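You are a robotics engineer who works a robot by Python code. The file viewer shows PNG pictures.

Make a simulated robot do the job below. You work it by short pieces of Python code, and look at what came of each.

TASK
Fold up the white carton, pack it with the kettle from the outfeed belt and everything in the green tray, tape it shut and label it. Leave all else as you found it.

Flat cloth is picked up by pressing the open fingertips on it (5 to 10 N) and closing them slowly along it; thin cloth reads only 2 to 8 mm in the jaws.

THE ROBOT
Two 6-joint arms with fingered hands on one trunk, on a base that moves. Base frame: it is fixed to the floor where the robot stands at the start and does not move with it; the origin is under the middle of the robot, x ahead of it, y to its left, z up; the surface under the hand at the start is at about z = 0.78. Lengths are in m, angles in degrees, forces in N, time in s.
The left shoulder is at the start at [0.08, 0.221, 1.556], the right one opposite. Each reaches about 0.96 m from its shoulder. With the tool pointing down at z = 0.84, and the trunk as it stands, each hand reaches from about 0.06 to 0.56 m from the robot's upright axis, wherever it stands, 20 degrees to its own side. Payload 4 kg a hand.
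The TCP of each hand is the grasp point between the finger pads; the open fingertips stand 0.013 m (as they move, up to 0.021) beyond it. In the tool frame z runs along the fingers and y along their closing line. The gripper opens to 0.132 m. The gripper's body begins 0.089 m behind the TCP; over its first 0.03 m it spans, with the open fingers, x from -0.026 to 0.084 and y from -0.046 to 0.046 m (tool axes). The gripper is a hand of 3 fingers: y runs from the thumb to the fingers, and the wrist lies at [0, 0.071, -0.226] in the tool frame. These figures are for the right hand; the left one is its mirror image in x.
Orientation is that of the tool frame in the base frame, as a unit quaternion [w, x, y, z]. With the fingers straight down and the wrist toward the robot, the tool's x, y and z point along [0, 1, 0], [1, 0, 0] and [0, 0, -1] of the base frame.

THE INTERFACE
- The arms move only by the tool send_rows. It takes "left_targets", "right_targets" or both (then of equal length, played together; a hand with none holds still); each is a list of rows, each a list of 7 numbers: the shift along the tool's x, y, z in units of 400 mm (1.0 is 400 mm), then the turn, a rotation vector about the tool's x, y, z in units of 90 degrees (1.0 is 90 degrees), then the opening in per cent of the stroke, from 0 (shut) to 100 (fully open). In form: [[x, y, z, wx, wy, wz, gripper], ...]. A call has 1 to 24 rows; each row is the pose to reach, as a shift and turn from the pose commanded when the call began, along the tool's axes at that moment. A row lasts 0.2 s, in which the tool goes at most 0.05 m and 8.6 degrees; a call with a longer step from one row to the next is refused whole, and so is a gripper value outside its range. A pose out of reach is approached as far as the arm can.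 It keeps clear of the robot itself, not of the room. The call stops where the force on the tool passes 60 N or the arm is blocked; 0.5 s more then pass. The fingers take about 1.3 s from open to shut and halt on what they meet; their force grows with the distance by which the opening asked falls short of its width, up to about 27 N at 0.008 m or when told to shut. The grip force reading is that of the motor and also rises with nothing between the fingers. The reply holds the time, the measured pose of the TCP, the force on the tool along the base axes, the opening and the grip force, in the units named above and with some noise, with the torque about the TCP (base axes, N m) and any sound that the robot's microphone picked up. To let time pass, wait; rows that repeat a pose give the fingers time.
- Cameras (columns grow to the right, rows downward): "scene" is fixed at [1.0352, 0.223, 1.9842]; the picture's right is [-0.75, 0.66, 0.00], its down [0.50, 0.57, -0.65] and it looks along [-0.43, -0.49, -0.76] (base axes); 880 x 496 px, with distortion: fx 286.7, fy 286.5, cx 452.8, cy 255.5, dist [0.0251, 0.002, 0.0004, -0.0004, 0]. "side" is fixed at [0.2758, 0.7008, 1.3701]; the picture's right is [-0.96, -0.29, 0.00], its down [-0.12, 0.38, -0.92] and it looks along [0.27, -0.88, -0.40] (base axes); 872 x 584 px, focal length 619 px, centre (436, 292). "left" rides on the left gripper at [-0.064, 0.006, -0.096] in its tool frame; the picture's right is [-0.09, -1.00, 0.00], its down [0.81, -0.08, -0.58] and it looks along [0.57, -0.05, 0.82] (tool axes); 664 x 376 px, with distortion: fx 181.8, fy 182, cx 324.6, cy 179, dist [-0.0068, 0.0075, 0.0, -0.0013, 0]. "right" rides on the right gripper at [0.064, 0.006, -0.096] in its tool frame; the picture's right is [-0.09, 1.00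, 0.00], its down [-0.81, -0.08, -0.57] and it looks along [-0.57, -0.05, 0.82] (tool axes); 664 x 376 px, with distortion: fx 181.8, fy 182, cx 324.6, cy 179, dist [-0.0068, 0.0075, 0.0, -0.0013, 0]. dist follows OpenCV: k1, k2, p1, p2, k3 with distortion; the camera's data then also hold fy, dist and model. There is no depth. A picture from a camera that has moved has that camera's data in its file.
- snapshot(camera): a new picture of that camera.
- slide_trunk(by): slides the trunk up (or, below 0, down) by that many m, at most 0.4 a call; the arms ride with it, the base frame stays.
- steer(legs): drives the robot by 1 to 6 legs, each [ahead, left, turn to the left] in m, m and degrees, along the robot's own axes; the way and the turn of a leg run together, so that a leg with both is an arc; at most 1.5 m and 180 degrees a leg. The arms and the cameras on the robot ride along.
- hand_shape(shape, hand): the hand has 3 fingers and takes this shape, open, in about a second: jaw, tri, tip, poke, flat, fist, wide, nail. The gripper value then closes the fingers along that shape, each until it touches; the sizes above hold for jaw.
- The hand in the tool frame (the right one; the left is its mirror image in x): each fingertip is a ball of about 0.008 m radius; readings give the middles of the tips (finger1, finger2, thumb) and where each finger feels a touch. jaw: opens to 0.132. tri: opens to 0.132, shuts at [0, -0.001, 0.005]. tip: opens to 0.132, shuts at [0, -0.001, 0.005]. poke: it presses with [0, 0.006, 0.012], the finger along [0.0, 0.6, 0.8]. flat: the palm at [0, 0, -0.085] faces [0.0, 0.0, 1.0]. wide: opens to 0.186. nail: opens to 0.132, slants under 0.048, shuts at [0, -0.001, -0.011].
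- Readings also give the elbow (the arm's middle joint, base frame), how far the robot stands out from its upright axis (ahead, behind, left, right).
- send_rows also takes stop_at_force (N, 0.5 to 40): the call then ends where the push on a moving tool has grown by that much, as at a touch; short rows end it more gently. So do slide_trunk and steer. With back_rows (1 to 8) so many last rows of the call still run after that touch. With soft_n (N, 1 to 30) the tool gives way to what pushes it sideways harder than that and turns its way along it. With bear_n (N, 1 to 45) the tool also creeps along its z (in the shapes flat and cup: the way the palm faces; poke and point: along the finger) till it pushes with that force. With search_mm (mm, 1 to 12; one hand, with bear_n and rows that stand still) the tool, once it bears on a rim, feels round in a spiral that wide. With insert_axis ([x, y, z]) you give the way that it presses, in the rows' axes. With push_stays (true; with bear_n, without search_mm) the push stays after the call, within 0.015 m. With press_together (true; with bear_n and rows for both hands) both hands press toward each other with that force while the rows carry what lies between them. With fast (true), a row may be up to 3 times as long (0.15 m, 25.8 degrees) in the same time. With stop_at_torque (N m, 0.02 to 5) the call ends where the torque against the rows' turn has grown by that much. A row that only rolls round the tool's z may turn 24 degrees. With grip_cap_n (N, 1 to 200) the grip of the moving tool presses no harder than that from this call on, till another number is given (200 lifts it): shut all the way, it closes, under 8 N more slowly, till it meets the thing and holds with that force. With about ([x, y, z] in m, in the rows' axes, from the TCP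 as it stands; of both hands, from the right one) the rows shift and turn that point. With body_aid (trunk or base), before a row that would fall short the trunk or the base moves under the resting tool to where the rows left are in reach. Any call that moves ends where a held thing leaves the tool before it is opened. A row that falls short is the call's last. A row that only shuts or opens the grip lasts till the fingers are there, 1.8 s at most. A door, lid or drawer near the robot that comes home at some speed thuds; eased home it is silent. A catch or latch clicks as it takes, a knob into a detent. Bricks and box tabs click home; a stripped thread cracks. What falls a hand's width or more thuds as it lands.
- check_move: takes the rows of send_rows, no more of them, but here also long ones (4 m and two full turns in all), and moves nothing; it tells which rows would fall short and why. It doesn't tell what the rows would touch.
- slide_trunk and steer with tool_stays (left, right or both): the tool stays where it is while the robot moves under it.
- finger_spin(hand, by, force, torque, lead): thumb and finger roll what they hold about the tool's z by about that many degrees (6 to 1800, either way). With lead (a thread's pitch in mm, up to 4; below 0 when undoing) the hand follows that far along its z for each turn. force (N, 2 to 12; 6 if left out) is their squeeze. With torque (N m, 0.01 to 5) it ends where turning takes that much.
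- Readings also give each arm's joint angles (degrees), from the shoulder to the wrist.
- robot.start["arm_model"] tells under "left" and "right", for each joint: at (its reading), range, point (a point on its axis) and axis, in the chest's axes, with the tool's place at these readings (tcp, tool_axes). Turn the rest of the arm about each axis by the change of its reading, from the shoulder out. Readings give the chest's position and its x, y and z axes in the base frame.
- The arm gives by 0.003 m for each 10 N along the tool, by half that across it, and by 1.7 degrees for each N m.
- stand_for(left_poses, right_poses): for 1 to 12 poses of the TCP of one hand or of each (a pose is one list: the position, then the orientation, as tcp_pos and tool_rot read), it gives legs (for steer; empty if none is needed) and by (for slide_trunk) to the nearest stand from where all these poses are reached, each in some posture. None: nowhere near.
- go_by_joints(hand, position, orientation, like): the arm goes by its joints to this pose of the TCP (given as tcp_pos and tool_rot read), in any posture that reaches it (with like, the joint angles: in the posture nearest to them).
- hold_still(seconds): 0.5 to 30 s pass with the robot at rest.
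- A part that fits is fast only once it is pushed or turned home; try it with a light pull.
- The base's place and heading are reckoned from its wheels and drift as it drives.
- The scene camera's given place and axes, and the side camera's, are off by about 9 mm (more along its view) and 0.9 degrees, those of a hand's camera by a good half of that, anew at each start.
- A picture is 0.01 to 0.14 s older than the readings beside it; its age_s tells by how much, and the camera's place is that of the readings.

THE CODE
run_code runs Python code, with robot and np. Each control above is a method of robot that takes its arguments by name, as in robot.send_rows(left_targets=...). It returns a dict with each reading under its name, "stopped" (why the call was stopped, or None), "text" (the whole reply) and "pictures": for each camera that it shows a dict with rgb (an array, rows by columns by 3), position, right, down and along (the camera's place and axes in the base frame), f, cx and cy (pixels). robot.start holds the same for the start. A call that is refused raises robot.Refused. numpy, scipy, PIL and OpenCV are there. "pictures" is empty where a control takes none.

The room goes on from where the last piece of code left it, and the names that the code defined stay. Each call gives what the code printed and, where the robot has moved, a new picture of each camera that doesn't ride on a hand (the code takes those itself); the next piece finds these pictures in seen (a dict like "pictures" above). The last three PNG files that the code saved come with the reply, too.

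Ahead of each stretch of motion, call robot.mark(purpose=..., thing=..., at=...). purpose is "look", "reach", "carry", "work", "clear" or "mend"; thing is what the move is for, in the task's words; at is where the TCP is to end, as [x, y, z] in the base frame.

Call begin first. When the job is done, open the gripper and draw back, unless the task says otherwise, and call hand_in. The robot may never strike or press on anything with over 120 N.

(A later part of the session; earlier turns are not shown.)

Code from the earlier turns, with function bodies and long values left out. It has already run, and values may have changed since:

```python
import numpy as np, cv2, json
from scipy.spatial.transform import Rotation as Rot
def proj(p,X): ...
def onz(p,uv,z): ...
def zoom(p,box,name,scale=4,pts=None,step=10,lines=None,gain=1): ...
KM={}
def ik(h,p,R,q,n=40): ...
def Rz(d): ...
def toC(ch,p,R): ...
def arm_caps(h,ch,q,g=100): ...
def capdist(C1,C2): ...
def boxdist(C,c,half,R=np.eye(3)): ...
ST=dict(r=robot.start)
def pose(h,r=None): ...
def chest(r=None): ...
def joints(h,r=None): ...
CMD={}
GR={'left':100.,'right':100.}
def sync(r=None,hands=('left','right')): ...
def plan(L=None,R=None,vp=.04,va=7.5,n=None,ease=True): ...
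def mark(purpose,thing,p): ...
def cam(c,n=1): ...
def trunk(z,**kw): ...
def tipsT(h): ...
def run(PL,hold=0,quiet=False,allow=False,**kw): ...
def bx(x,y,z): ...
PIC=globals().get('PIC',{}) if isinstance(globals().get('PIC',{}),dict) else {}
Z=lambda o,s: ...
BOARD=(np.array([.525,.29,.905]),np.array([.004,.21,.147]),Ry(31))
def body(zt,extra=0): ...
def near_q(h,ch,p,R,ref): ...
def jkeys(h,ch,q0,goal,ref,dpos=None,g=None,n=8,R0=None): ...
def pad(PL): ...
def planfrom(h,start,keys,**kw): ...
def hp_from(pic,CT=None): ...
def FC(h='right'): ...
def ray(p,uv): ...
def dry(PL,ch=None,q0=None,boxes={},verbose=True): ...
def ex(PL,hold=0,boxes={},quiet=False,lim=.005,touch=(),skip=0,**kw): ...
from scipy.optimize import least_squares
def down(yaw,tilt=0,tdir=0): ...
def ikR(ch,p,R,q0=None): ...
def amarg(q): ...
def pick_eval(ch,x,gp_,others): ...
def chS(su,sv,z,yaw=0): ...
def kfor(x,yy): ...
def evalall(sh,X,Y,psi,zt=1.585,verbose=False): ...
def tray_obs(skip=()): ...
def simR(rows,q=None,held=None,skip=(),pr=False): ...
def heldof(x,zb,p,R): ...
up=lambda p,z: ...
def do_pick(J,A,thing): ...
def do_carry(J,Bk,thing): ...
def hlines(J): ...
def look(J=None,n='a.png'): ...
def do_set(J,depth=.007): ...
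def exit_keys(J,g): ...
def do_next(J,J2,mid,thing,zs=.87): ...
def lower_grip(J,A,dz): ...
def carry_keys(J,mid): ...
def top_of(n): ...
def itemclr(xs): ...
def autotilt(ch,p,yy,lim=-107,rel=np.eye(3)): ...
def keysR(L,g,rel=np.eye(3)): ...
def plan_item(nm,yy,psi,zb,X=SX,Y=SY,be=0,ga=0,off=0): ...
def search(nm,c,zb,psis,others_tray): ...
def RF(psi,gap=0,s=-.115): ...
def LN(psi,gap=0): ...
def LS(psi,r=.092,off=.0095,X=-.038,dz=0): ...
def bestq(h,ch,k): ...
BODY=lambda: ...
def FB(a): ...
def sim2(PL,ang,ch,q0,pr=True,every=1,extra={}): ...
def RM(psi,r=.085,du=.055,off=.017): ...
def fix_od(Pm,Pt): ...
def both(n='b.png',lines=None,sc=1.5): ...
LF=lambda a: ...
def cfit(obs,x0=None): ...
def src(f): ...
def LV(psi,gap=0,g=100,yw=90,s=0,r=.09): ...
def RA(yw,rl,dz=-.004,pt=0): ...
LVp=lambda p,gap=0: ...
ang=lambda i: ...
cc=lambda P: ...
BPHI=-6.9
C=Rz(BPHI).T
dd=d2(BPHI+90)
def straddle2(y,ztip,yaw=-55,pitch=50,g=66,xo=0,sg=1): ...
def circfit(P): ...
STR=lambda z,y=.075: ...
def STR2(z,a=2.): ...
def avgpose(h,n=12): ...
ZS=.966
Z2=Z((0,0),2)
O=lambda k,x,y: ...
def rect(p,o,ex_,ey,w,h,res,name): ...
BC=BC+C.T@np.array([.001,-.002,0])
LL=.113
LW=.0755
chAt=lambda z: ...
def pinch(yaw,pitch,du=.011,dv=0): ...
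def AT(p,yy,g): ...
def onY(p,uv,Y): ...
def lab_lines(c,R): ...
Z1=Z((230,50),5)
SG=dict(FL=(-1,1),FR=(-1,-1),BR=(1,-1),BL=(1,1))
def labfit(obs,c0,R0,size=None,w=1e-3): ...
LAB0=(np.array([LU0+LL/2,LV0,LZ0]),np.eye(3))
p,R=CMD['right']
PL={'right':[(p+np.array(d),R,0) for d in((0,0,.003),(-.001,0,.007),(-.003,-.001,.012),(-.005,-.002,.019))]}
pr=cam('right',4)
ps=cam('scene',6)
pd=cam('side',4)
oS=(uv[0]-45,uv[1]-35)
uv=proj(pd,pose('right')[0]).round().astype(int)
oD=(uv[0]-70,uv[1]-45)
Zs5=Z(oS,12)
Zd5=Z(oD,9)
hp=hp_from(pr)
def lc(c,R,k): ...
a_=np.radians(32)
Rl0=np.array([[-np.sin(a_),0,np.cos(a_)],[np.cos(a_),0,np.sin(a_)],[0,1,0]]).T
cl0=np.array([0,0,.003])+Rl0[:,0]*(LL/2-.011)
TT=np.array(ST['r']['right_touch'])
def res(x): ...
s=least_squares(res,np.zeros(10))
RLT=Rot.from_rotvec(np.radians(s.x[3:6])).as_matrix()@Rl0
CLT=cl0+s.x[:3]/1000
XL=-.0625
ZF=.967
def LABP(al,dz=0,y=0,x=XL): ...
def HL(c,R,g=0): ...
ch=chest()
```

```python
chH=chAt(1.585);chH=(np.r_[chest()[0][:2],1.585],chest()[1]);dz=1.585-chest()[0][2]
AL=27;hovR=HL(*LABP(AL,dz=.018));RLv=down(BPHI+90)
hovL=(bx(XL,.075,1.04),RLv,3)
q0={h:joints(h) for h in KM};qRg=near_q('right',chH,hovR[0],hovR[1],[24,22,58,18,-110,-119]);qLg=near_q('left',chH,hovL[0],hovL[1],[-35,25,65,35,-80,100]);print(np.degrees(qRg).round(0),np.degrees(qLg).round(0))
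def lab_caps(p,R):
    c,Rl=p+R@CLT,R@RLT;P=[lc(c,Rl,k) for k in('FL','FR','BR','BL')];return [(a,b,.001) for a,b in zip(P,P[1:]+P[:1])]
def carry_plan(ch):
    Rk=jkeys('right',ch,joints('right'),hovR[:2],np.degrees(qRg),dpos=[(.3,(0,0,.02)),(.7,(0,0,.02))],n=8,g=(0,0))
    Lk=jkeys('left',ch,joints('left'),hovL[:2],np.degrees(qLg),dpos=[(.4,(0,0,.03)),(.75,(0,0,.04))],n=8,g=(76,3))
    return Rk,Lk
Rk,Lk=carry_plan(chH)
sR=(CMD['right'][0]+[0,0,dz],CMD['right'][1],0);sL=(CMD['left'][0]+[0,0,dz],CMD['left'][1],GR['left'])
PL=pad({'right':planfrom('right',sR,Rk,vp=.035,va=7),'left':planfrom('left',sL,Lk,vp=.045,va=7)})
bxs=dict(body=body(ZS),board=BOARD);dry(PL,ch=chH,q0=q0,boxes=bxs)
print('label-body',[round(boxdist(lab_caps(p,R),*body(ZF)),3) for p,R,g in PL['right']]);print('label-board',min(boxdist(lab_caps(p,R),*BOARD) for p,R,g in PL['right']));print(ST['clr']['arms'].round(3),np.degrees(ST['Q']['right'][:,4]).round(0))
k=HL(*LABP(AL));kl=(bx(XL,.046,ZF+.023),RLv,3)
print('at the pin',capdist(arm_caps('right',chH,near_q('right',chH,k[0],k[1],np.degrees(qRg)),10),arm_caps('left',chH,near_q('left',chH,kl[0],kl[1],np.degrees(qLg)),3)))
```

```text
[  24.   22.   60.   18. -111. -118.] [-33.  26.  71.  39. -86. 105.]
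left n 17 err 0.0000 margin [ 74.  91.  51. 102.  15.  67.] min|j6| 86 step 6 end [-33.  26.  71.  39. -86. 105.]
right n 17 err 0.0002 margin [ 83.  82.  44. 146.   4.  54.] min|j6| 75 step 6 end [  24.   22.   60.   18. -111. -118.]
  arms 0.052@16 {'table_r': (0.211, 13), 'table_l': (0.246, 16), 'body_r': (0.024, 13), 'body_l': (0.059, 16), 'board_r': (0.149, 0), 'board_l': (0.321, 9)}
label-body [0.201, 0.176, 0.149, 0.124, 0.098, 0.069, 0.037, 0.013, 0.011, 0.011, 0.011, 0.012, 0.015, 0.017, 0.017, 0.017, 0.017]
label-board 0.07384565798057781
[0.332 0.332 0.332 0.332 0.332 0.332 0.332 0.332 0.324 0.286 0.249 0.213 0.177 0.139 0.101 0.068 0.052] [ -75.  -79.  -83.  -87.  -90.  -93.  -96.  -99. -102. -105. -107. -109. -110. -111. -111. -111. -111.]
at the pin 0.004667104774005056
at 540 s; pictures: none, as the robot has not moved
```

```python
GP_=70
def THP(x,y,z,yw=35,lean=5,g=GP_):
    "left hand, thumb ball centre at carton (x,y), height z; thumb a little lower than the fingers"
    R=down(BPHI+yw,lean,BPHI+yw);tb=np.array([0,-(.009+.066*g/100),.004]);return (bx(x,y,z)-R@tb,R,g)
k=HL(*LABP(AL));qk=near_q('right',chH,k[0],k[1],np.degrees(qRg))
for yw in(20,35,50,65):
    kl=THP(XL,.046,ZF+.0145,yw);q=near_q('left',chH,kl[0],kl[1],[-35,35,50,35,-70,40]);kf=THP(XL,.046,ZF+.008,yw)
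    print(yw,np.degrees(q).round(0),'arms',round(capdist(arm_caps('right',chH,qk,10),arm_caps('left',chH,q,GP_)),3),'finger tips',[cc(kf[0]+kf[1]@np.array([x,.0545,.005])) for x in(-.012,.012)])
YWL=50;hovL=THP(XL,.052,ZF+.065,YWL);qLg=near_q('left',chH,hovL[0],hovL[1],[-35,30,60,35,-80,60])
Rk=jkeys('right',chH,joints('right'),hovR[:2],np.degrees(qRg),dpos=[(.25,(0,0,.025)),(.5,(0,0,.042)),(.75,(0,0,.025))],n=8,g=(0,0))
Lk=jkeys('left',chH,joints('left'),hovL[:2],np.degrees(qLg),dpos=[(.4,(0,0,.03)),(.75,(0,0,.04))],n=8,g=(76,GP_))
PL=pad({'right':planfrom('right',sR,Rk,vp=.035,va=7),'left':planfrom('left',sL,Lk,vp=.042,va=7)})
dry(PL,ch=chH,q0=q0,boxes=bxs)
print('label-body',[round(boxdist(lab_caps(p,R),*body(ZF)),3) for p,R,g in PL['right']]);print(ST['clr']['arms'].round(3),np.degrees(ST['Q']['right'][:,4]).round(0))
```

```text
Traceback (most recent call last):
  File "code282", line 7, in <module>
    kl=THP(XL,.046,ZF+.0145,yw);q=near_q('left',chH,kl[0],kl[1],[-35,35,50,35,-70,40]);kf=THP(XL,.046,ZF+.008,yw)
                                  ~~~~~~^^^^^^^^^^^^^^^^^^^^^^^^^^^^^^^^^^^^^^^^^^^^^^
  File "code83", line 7, in near_q
    return min(S,key=lambda q:np.abs(q-np.radians(ref)).sum())
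ValueError: min() iterable argument is empty
at 540 s; pictures: none, as the robot has not moved
```

```python
for yw in(35,50,65,80):
  for lean in(5,12):
    kl=THP(XL,.046,ZF+.0145,yw,lean);q,er=ik('left',*toC(chH,kl[0],kl[1]),np.radians([-35,35,50,35,-70,yw]));kf=THP(XL,.046,ZF+.008,yw,lean)
    print(yw,lean,np.degrees(q).round(0),round(er,4),'arms',round(capdist(arm_caps('right',chH,qk,10),arm_caps('left',chH,q,GP_)),3),'finger tips',[cc(kf[0]+kf[1]@np.array([x,.0545,.005])) for x in(-.012,.012)])
```

```text
35 5 [-35.  47.  28.  26. -97.  49.] 0.0072 arms 0.054 finger tips [array([0.034, 0.099, 0.984]), array([0.02 , 0.119, 0.984])]
35 12 [-37.  45.  32.  22. -94.  51.] 0.0001 arms 0.041 finger tips [array([0.033, 0.098, 0.997]), array([0.019, 0.117, 0.997])]
50 5 [-34.  45.  31.  31. -92.  61.] 0.0 arms 0.042 finger tips [array([0.017, 0.122, 0.984]), array([-0.001,  0.138,  0.984])]
50 12 [-36.  39.  43.  26. -93.  66.] 0.0001 arms 0.038 finger tips [array([0.016, 0.121, 0.997]), array([-0.003,  0.136,  0.997])]
65 5 [-33.  36.  46.  34. -90.  76.] 0.0 arms 0.041 finger tips [array([-0.005,  0.14 ,  0.984]), array([-0.027,  0.15 ,  0.984])]
65 12 [-36.  34.  51.  28. -90.  80.] 0.0 arms 0.035 finger tips [array([-0.006,  0.138,  0.997]), array([-0.028,  0.148,  0.997])]
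80 5 [-33.  30.  57.  35. -85.  91.] 0.0 arms 0.04 finger tips [array([-0.032,  0.152,  0.984]), array([-0.055,  0.156,  0.984])]
80 12 [-36.  30.  59.  28. -86.  95.] 0.0 arms 0.033 finger tips [array([-0.032,  0.15 ,  0.997]), array([-0.056,  0.154,  0.997])]
at 540 s; pictures: none, as the robot has not moved
```

```python
YWL,LNL=68,7
mark('carry','label',hovR[0])
r=robot.slide_trunk(by=float(1.585-chest()[0][2]));sync(r);ch=chest();print(ch[0])
hovL=THP(XL,.052,ZF+.06,YWL,LNL);qLg=near_q('left',ch,hovL[0],hovL[1],[-34,30,60,35,-90,80])
Rk=jkeys('right',ch,joints('right'),hovR[:2],np.degrees(qRg),dpos=[(.25,(0,0,.025)),(.5,(0,0,.042)),(.75,(0,0,.025))],n=8,g=(0,0))
Lk=jkeys('left',ch,joints('left'),hovL[:2],np.degrees(qLg),dpos=[(.4,(0,0,.03)),(.75,(0,0,.04))],n=8,g=(76,GP_))
PL=pad({'right':plan(R=Rk,vp=.035,va=7)['right'],'left':plan(L=Lk,vp=.042,va=7)['left']})
lb=[round(boxdist(lab_caps(p,R),*body(ZF)),3) for p,R,g in PL['right']];print(lb);assert min(lb)>.014
r=ex(PL,boxes=bxs,lim=.015)
pl=cam('left',4);pr=cam('right',4);ps=cam('scene',5);hp=hp_from(pr);LBm=(hp[0]+hp[1]@CLT,hp[1]@RLT)
TL=[(bx(x,-.166,ZF),bx(x,.166,ZF)) for x in(-.116,-.024,.024,.116)]+[(bx(-.116,y,ZF),bx(.116,y,ZF)) for y in(-.166,.166)]
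zoom(pl,(0,0,664,376),'a.png',2,step=0,lines=TL+lab_lines(*LBm));zoom(pr,(0,0,664,376),'b.png',2,step=0,lines=TL+lab_lines(*LBm));zoom(ps,(440,245,560,375),'c.png',8,step=0,lines=TL+lab_lines(*LBm))
```

```text
[-0.371  0.183  1.584]
[0.202, 0.178, 0.153, 0.131, 0.107, 0.081, 0.052, 0.03, 0.023, 0.02, 0.017, 0.016, 0.016, 0.017, 0.017, 0.017, 0.017]
left n 17 err 0.0000 margin [ 74.  91.  51. 102.  12.  87.] min|j6| 97 step 4 end [-33.  33.  60.  33. -97.  85.]
right n 17 err 0.0002 margin [ 83.  82.  44. 146.   4.  54.] min|j6| 75 step 6 end [  24.   22.   60.   18. -111. -118.]
  arms 0.056@16 {'table_r': (0.211, 13), 'table_l': (0.239, 16), 'body_r': (0.024, 13), 'body_l': (0.052, 16), 'board_r': (0.15, 0), 'board_l': (0.3, 9)}
left [0.176 0.173 1.037] z [ 0.06  0.11 -0.99] y [0.48 0.87 0.13] F [-1.   0.4  0.9]  T [ 0.02 -0.01  0.  ] w 0.0924 gf 0.0 q [-33.  32.  62.  33. -98.  85.]
right [0.139 0.041 1.029] z [-0.45  0.84 -0.32] y [0.11 0.41 0.91] F [0.1 0.1 0.5]  T [-0.01  0.04 -0.02] w 0.0 gf 12.4 q [  24.   21.   62.   18. -112. -118.]
t 545.4 ['right_touch: [[0.0112, -0.0001, 0.0041], [-0.0108, 0.001, 0.0042], [0.0001, 0.0001, 0.0037]]']
at 545 s; pictures: scene, side, a.png, b.png, c.png
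```

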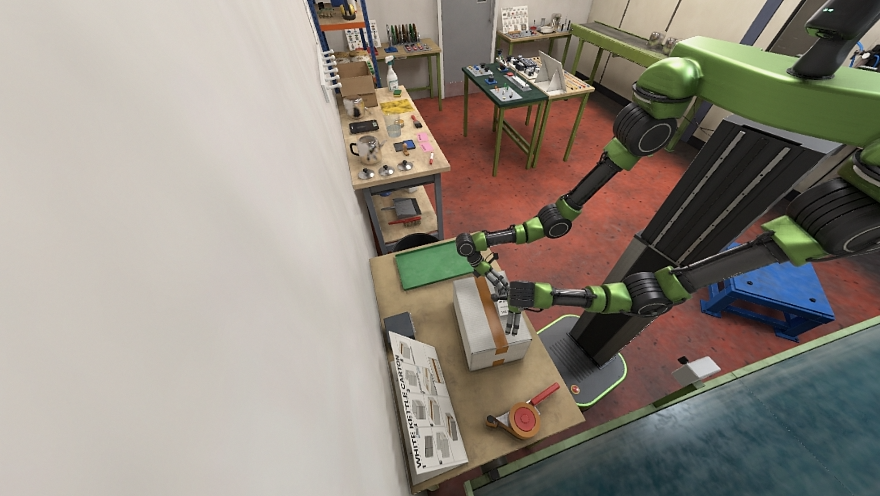

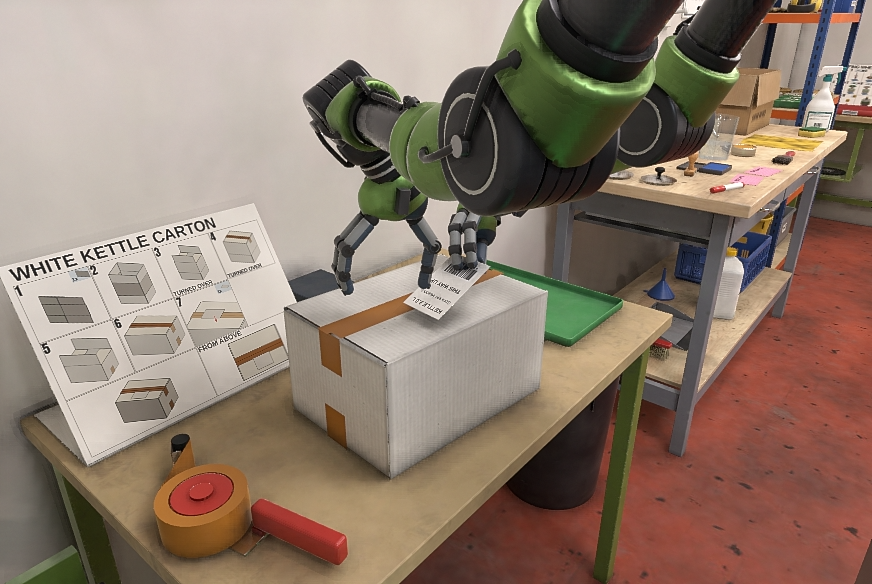

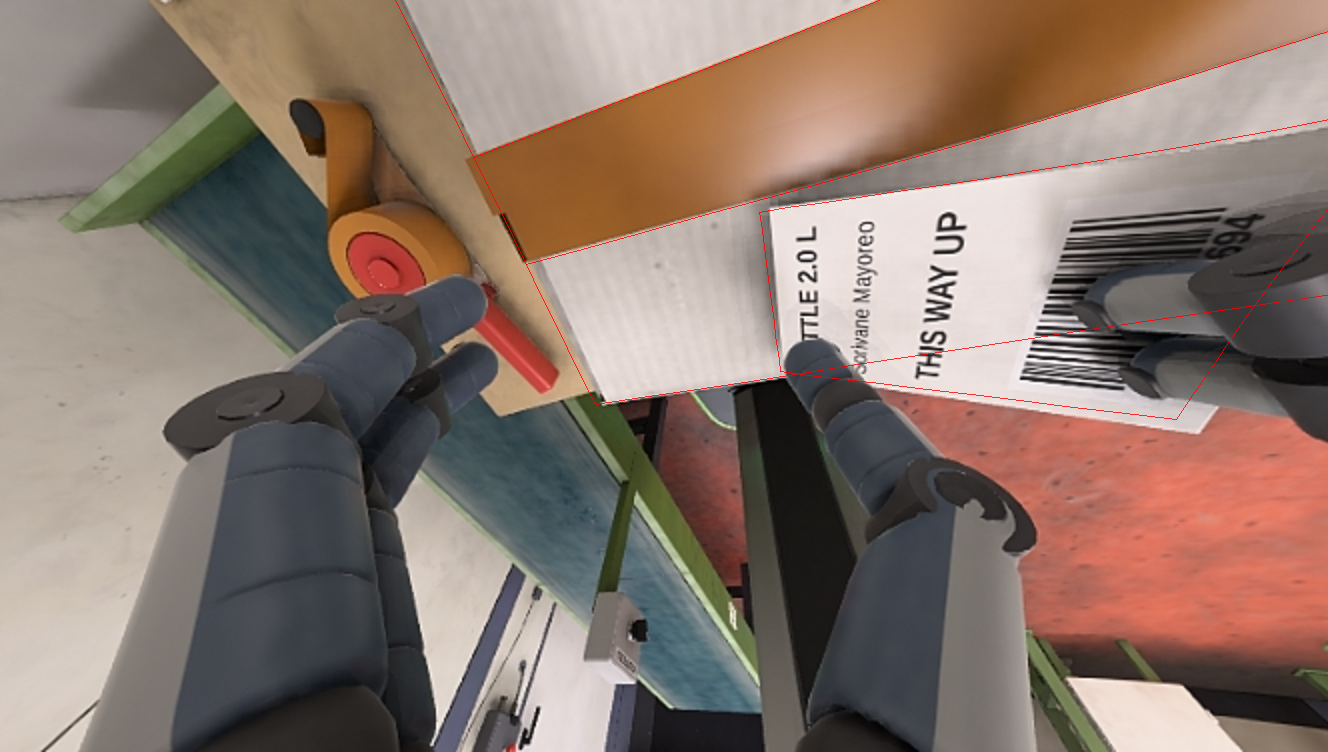

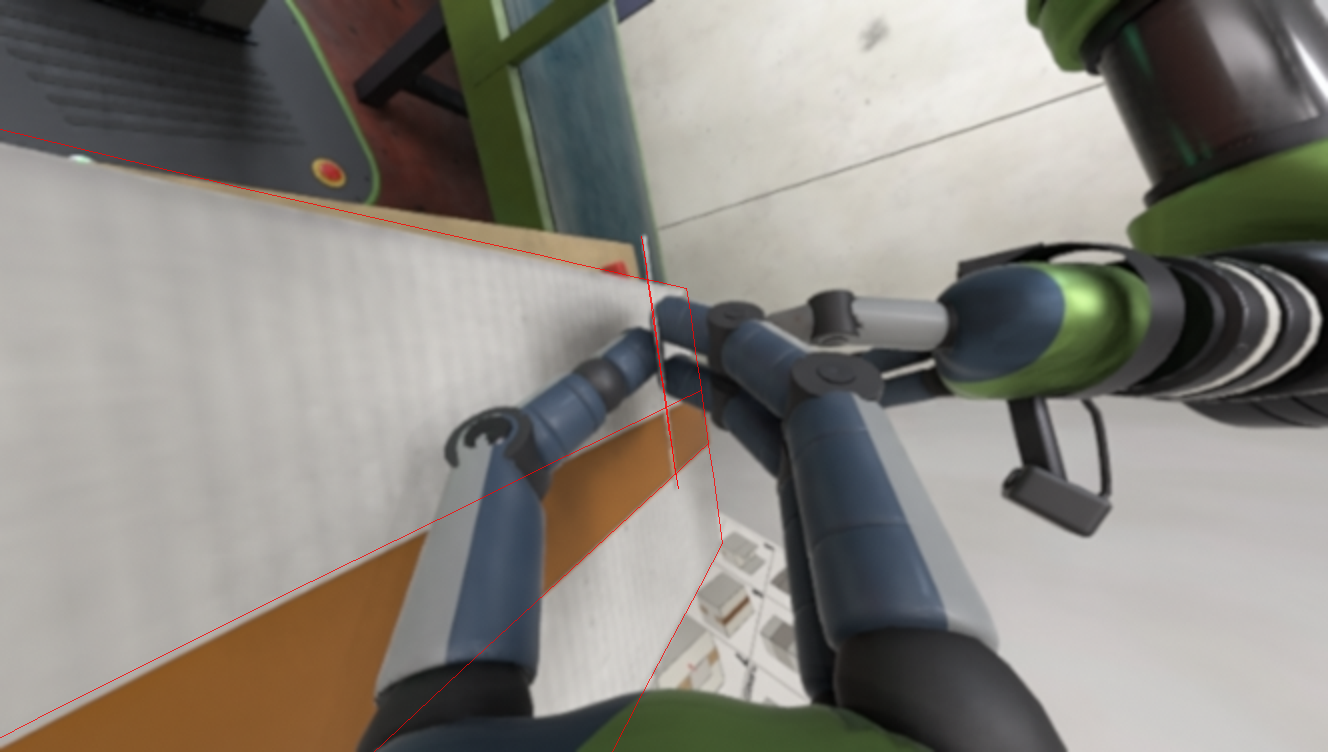

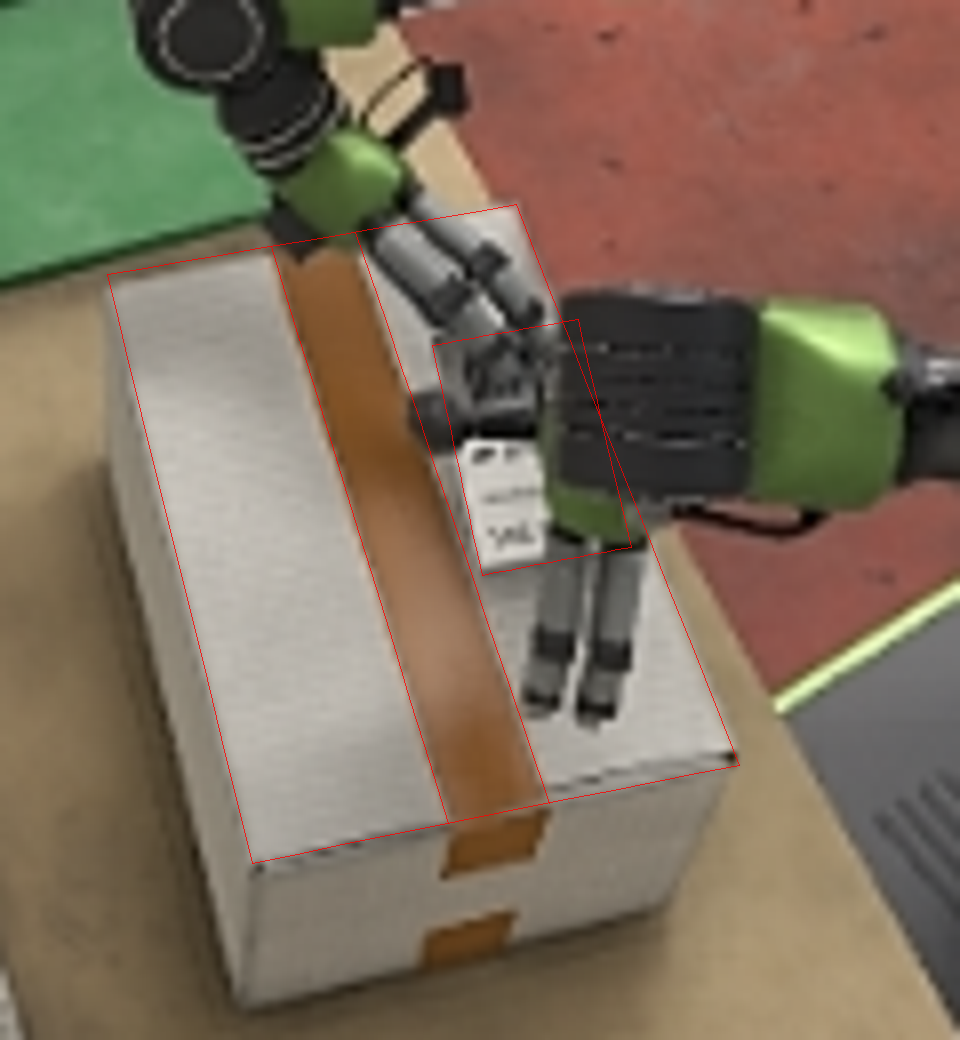

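```python
def dline(p,A,B,uv):
    d=ray(p,uv);o=np.array(p['position']);n=np.cross(A-o,B-o);return np.degrees(np.arcsin(d@n/np.linalg.norm(n)))*3.2
def res(x):
    c,R=LBm[0]+x[:3]/1000,Rot.from_rotvec(np.radians(x[3:6])).as_matrix()@LBm[1];P={k:lc(c,R,k) for k in SG};o=[]
    o+=list(proj(pl,P['BR'])-np.array(Z2(770,210)))+list(proj(pl,P['FL'])-np.array(Z2(1200,433)))
    o+=[dline(pl,P['BR'],P['FR'],Z2(1326,129)),dline(pl,P['BL'],P['FL'],Z2(880,390)),dline(pl,P['BL'],P['BR'],Z2(783,340)),dline(pl,P['FL'],P['FR'],Z2(1218,408))]
    o+=list(.5*(proj(pr,P['FL'])-np.array(Z2(645,235))))
    return np.r_[o,x[:3]*.15,x[3:]*.15]
s=least_squares(res,np.zeros(6));print(s.x.round(1),s.fun.round(1))
LBn=(LBm[0]+s.x[:3]/1000,Rot.from_rotvec(np.radians(s.x[3:6])).as_matrix()@LBm[1])
print({k:cc(lc(*LBn,k)).tolist() for k in SG});print({k:cc(lc(*LABP(AL,.018),k)).tolist() for k in SG})
print('tape edge',[cc(onz(pl,Z2(*uv),ZF)) for uv in((527,260),(900,158),(1326,31))],'left end',cc(onz(pl,Z2(575,332),ZF)),cc(onz(pl,Z2(440,80),ZF)),'near edge',cc(onz(pl,Z2(690,390),ZF)))
CLT2=CMD['right'][1].T@(LBn[0]-CMD['right'][0]);RLT2=CMD['right'][1].T@LBn[1];print(CLT2,CLT)
```

```text
[-0.6 -2.6  3.7  0.6  0.7 -1.4] [ 0.   0.2  0.  -0.9  0.3  0.5  0.4  0.   1.2 -2.  -0.1 -0.4  0.6  0.1  0.1 -0.2]
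{'FL': [-0.101, -0.0457, 1.0385], 'FR': [-0.0255, -0.0475, 1.0374], 'BR': [-0.0238, 0.0539, 0.9875], 'BL': [-0.0993, 0.0557, 0.9886]}
{'FL': [-0.1003, -0.0442, 1.0363], 'FR': [-0.0248, -0.0442, 1.0363], 'BR': [-0.0248, 0.0565, 0.985], 'BL': [-0.1003, 0.0565, 0.985]}
tape edge [array([-0.022,  0.165,  0.967]), array([-0.023,  0.004,  0.967]), array([-0.024, -0.096,  0.967])] left end [-0.065  0.158  0.967] [0.05  0.164 0.967] near edge [-0.116  0.106  0.967]
[-0.024  0.003  0.034] [-0.026  0.001  0.037]
at 545 s; pictures: none, as the robot has not moved
```

```python
CLT,RLT=CLT2,RLT2;AL=28.5;YL=-.002
tR=HL(*LABP(AL,dz=0,y=YL));tL=THP(XL,.042,ZF+.0225,YWL,LNL)
PL=plan(L=[tL],R=[tR],vp=.011,n=5)
mark('carry','label',tR[0])
r=ex(PL,boxes=bxs,touch=('body_r',),hold=1);print(ST['clr']['body_r'].round(4),FC(),FC('left'),((tipsT('left')-BC)@Rz(BPHI)).round(4))
pl=cam('left',4);pr=cam('right',4);pd=cam('side',4);LT=LABP(AL,0,YL)
zoom(pl,(330,40,664,260),'a.png',4,step=0,lines=lab_lines(*LT));zoom(pr,(180,80,440,290),'b.png',4,step=0);zoom(pd,(380,230,520,350),'c.png',8,step=0)
```

```text
left n 5 err 0.0002 margin [ 73.  90.  50. 131.  18.  88.] min|j6| 91 step 3 end [-34.  34.  52.  33. -91.  81.]
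right n 5 err 0.0001 margin [ 83.  88.  55. 147.   4.  54.] min|j6| 108 step 2 end [  23.   23.   57.   15. -108. -118.]
  arms 0.041@4 {'table_l': (0.201, 4), 'table_r': (0.196, 4), 'body_l': (0.014, 4), 'body_r': (0.009, 4), 'board_l': (0.306, 4), 'board_r': (0.325, 4)}
left [0.173 0.166 1.001] z [ 0.06  0.11 -0.99] y [0.48 0.87 0.13] F [ 0.2 -0.5  0.1]  T [-0.01  0.03  0.  ] w 0.0924 gf 0.1 q [-34.  33.  54.  32. -92.  82.]
right [0.14  0.043 1.011] z [-0.46  0.81 -0.35] y [0.09 0.44 0.89] F [0.6 0.2 0.1]  T [-0.01  0.02  0.01] w 0.0 gf 12.6 q [  23.   22.   59.   16. -109. -118.]
t 547.7 ['right_touch: [[0.0109, 0.0002, 0.004], [-0.0126, 0.001, 0.0047], [-0.0001, -0.0008, 0.0034]]']
[0.022 0.018 0.014 0.01  0.009] [0.53 0.29 0.1 ] [ 0.24 -0.44  0.1 ] [[-0.013  0.14   1.002]
 [-0.034  0.15   1.003]
 [-0.065  0.042  0.99 ]]
at 548 s; pictures: scene, side, a.png, b.png, c.png
```

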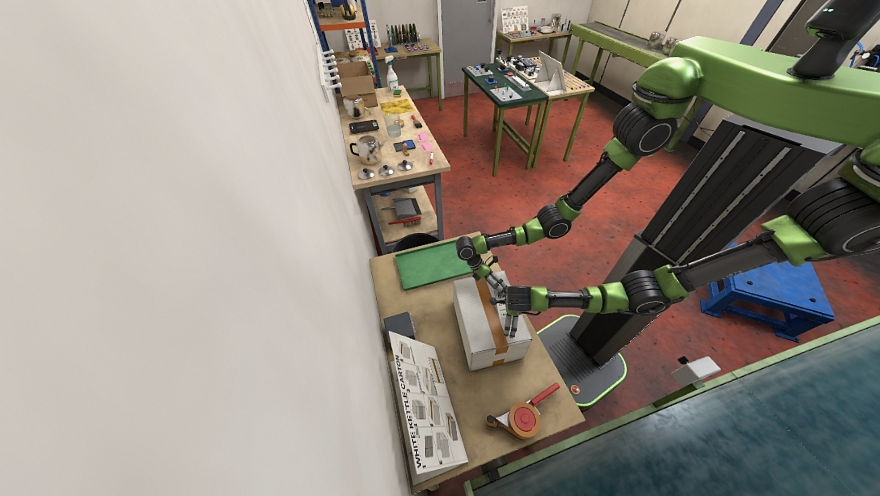

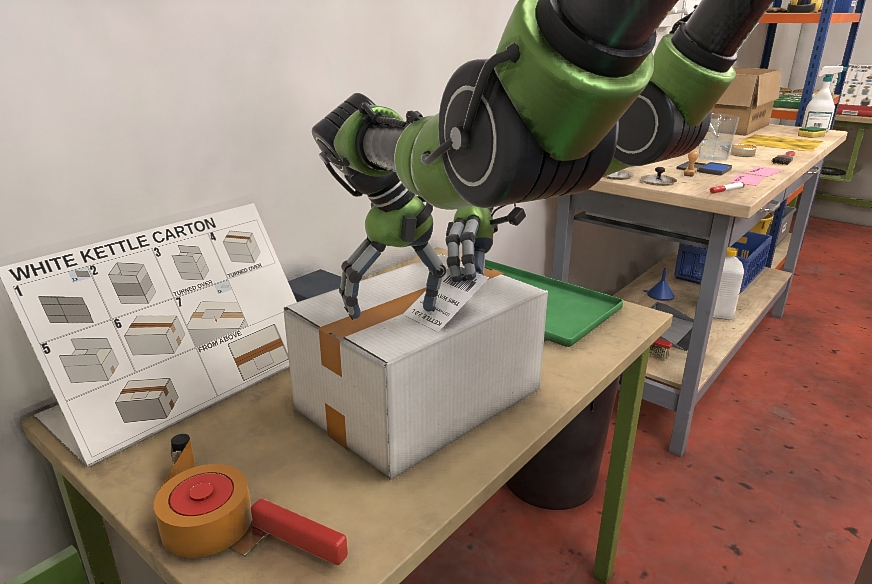

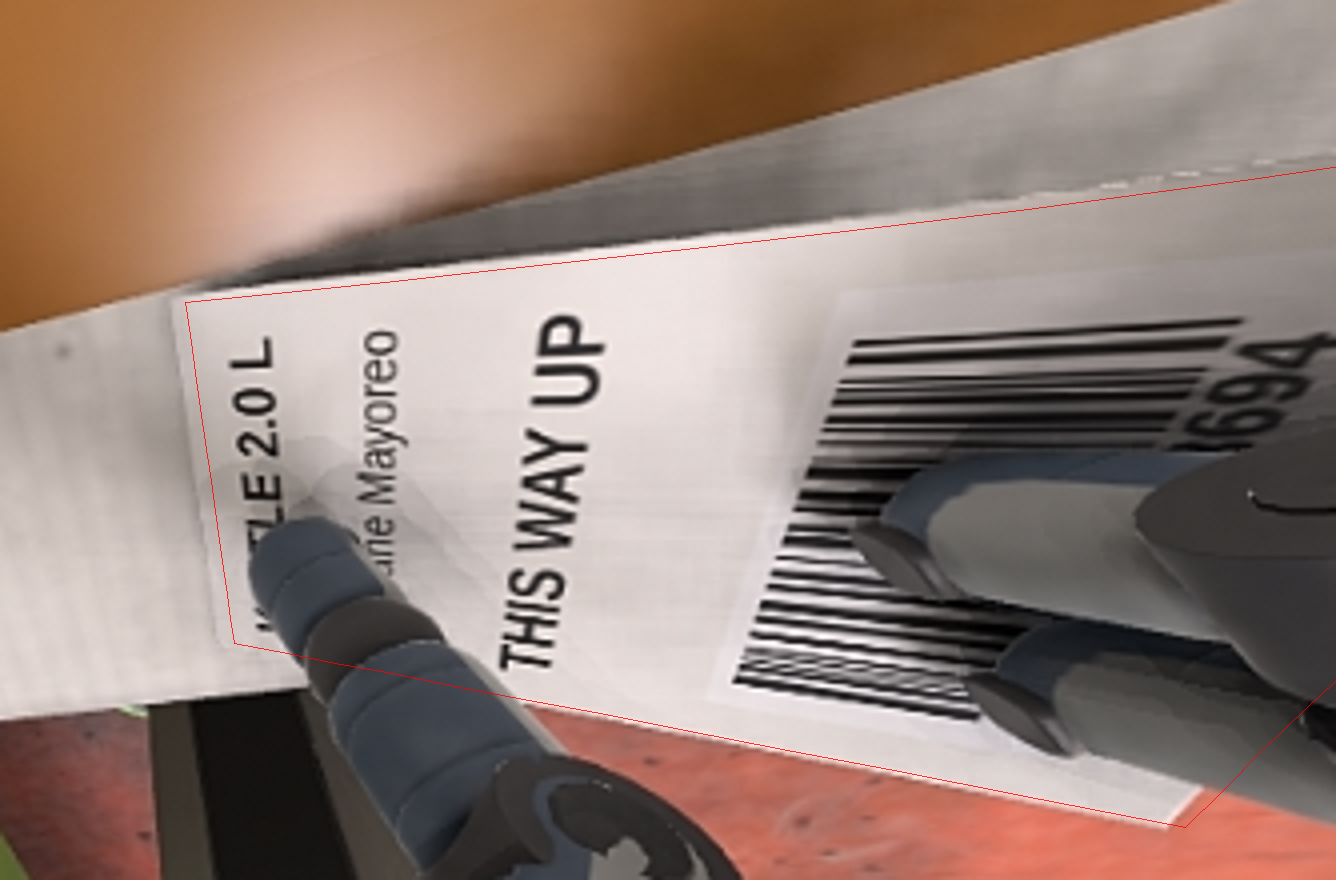

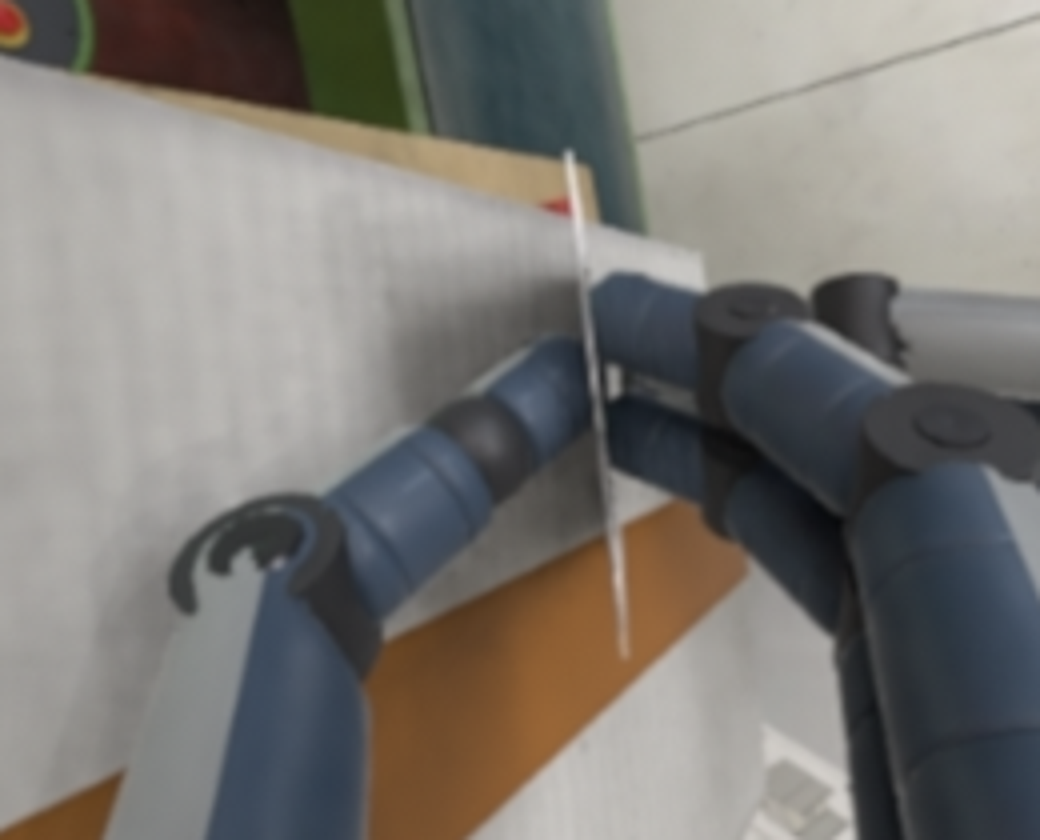

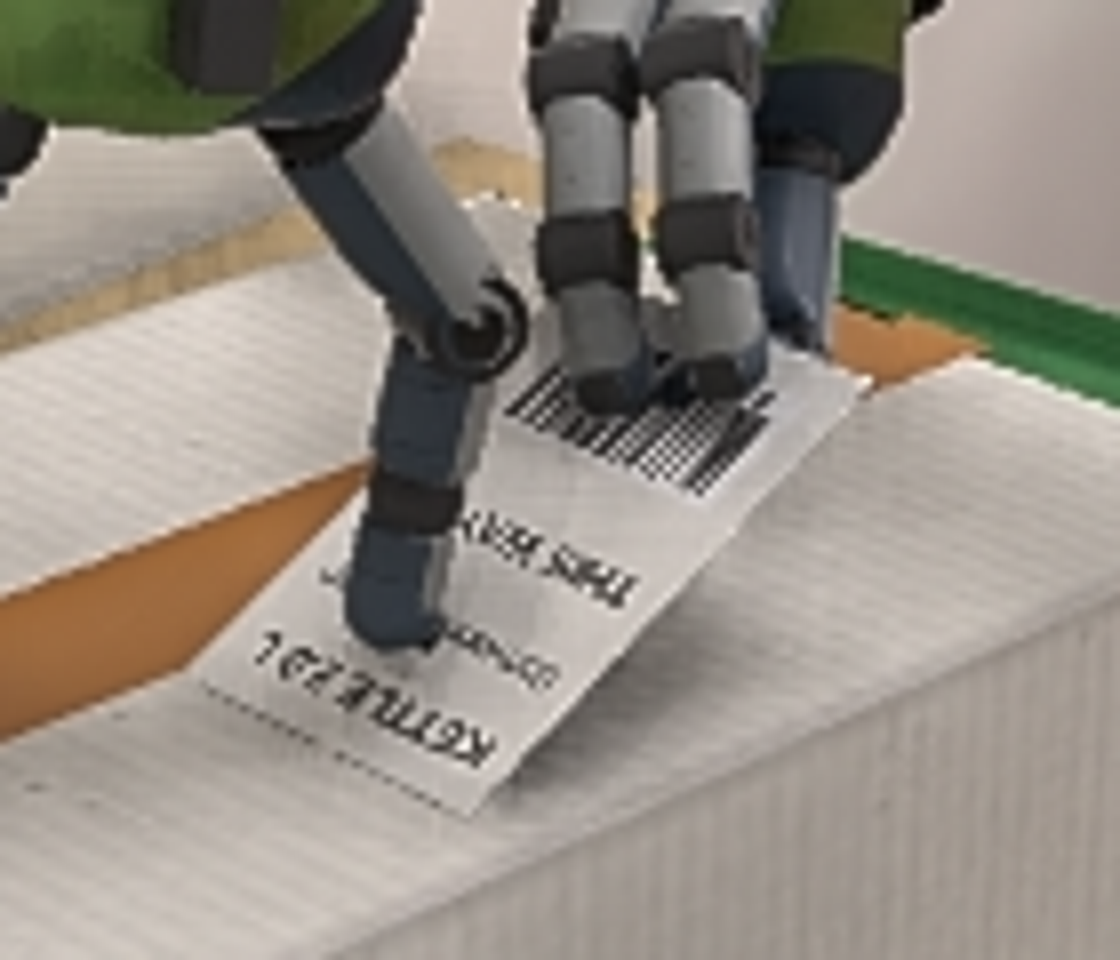

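```python
p,R=CMD['left']
mark('work','label',p+[0,0,-.007])
r=run({'left':[(p+[0,0,-.003],R,GP_)]*3},bear_n=3,push_stays=True);print(FC(),FC('left'),((tipsT('left')-BC)@Rz(BPHI)).round(4))
pl=cam('left',4);pd=cam('side',4)
zoom(pl,(330,40,664,260),'a.png',4,step=0,lines=lab_lines(*LT));zoom(pd,(380,230,520,350),'c.png',8,step=0)
```

```text
left [0.174 0.166 0.995] z [ 0.06  0.11 -0.99] y [0.48 0.87 0.12] F [-0.3  0.2  1.5] Fm [-0.06  0.09  1.16] T [-0.15  0.07  0.03] w 0.0915 gf 0.0 q [-34.  33.  53.  33. -91.  82.]
right [0.14  0.043 1.011] z [-0.46  0.81 -0.35] y [0.09 0.44 0.89] F [ 0.8 -0.7  0.2] Fm [-0.06  0.07 -0.14] T [ 0.01  0.01 -0.03] w 0.0 gf 12.5 q [  23.   22.   59.   16. -109. -118.]
t 548.6 ['left_still pressing with: 3', 'left_touch: [-, -, [-0.0051, -0.0615, 0.0131]]', 'right_touch: [[0.0109, -0.0004, 0.004], [-0.0115, -0.0002, 0.0039], [0.0007, 0.0002, 0.0036]]']
[-0.07  0.06 -0.14] [-0.07  0.09  1.16] [[-0.012  0.14   0.997]
 [-0.033  0.15   0.997]
 [-0.064  0.042  0.984]]
at 549 s; pictures: scene, side, a.png, c.png
```

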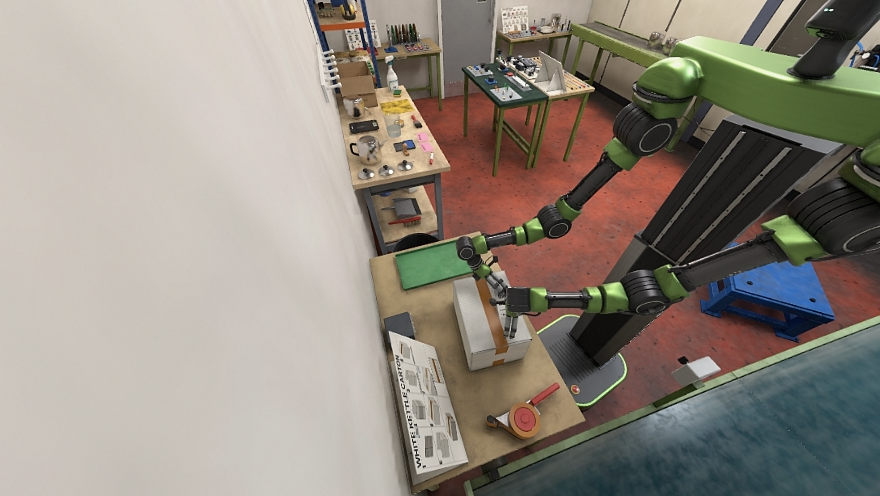

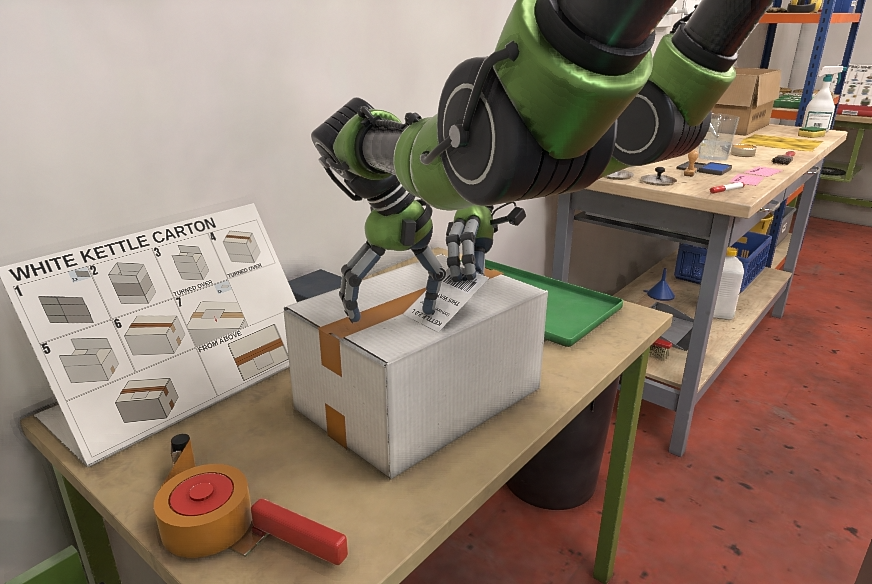

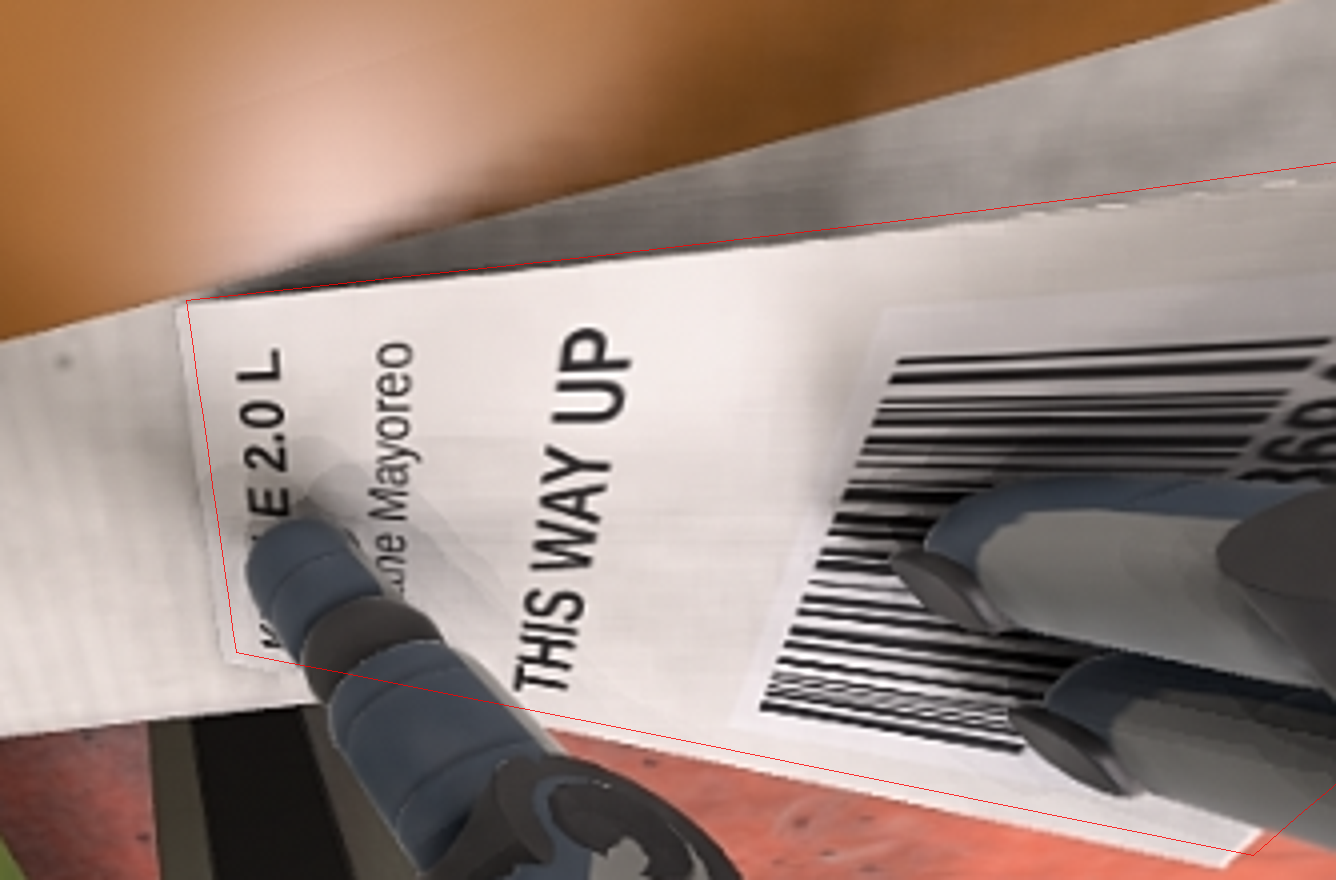

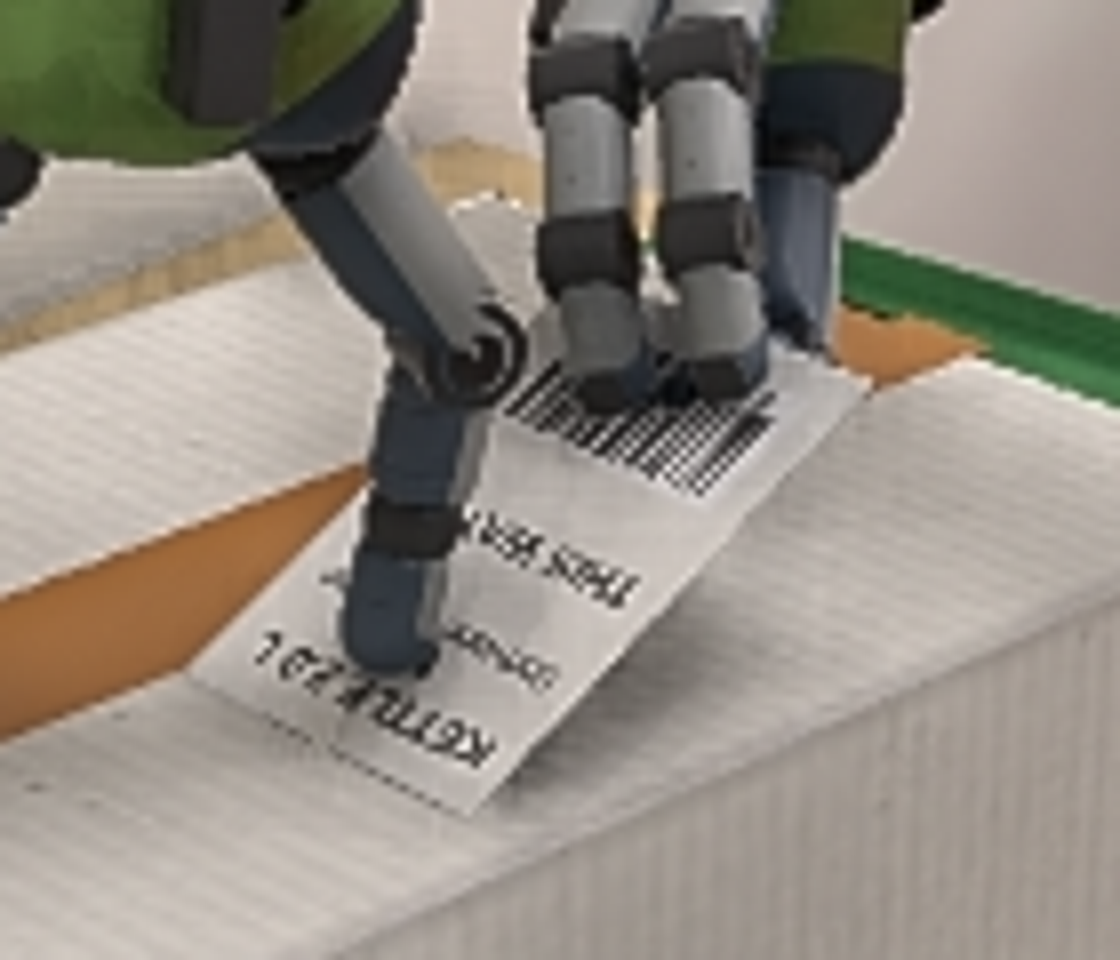

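```python
p,R=CMD['right'];W_=lambda y,z:p+dd*y+[0,0,z]
mark('clear','label',W_(-.075,.012))
PL={'right':[(p,R,7),(p,R,13),(W_(-.004,.001),R,13),(W_(-.012,.002),R,13),(W_(-.024,.003),R,13),(W_(-.042,.005),R,13),(W_(-.062,.009),R,13),(W_(-.075,.012),R,13)]}
r=ex(PL,boxes=bxs,lim=.003,hold=1);print(FC(),FC('left'),((tipsT('left')-BC)@Rz(BPHI)).round(4))
pl=cam('left',4);pd=cam('side',4);pr=cam('right',4);LT=LABP(0,0,YL)
zoom(pl,(330,40,664,260),'a.png',4,step=0,lines=lab_lines(*LT));zoom(pd,(380,230,520,350),'c.png',8,step=0);zoom(pr,(180,80,440,290),'b.png',4,step=0)
```

```text
right n 8 err 0.0002 margin [ 76.  89.  55. 149.   3.  45.] min|j6| 108 step 2 end [  31.   24.   57.   11. -112. -127.]
  arms 0.036@1 {'table_r': (0.194, 1), 'body_r': (0.007, 1), 'board_r': (0.325, 0)}
left [0.175 0.167 0.99 ] z [ 0.06  0.11 -0.99] y [0.48 0.87 0.12] F [0.1 0.5 0.9]  T [-0.01  0.04  0.02] w 0.0915 gf 0.0 q [-34.  33.  52.  32. -90.  81.]
right [ 0.13  -0.031  1.022] z [-0.46  0.81 -0.35] y [0.09 0.44 0.89] F [-0.2 -0.4 -0.8]  T [-0.    0.01  0.03] w 0.0165 gf 0.0 q [  31.   23.   59.   12. -112. -126.]
t 551.8 ['left_still pressing with: 3']
[-0.12 -0.41 -0.8 ] [0.07 0.49 0.9 ] [[-0.011  0.141  0.992]
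 [-0.032  0.15   0.992]
 [-0.063  0.043  0.979]]
at 552 s; pictures: scene, side, a.png, c.png, b.png
```

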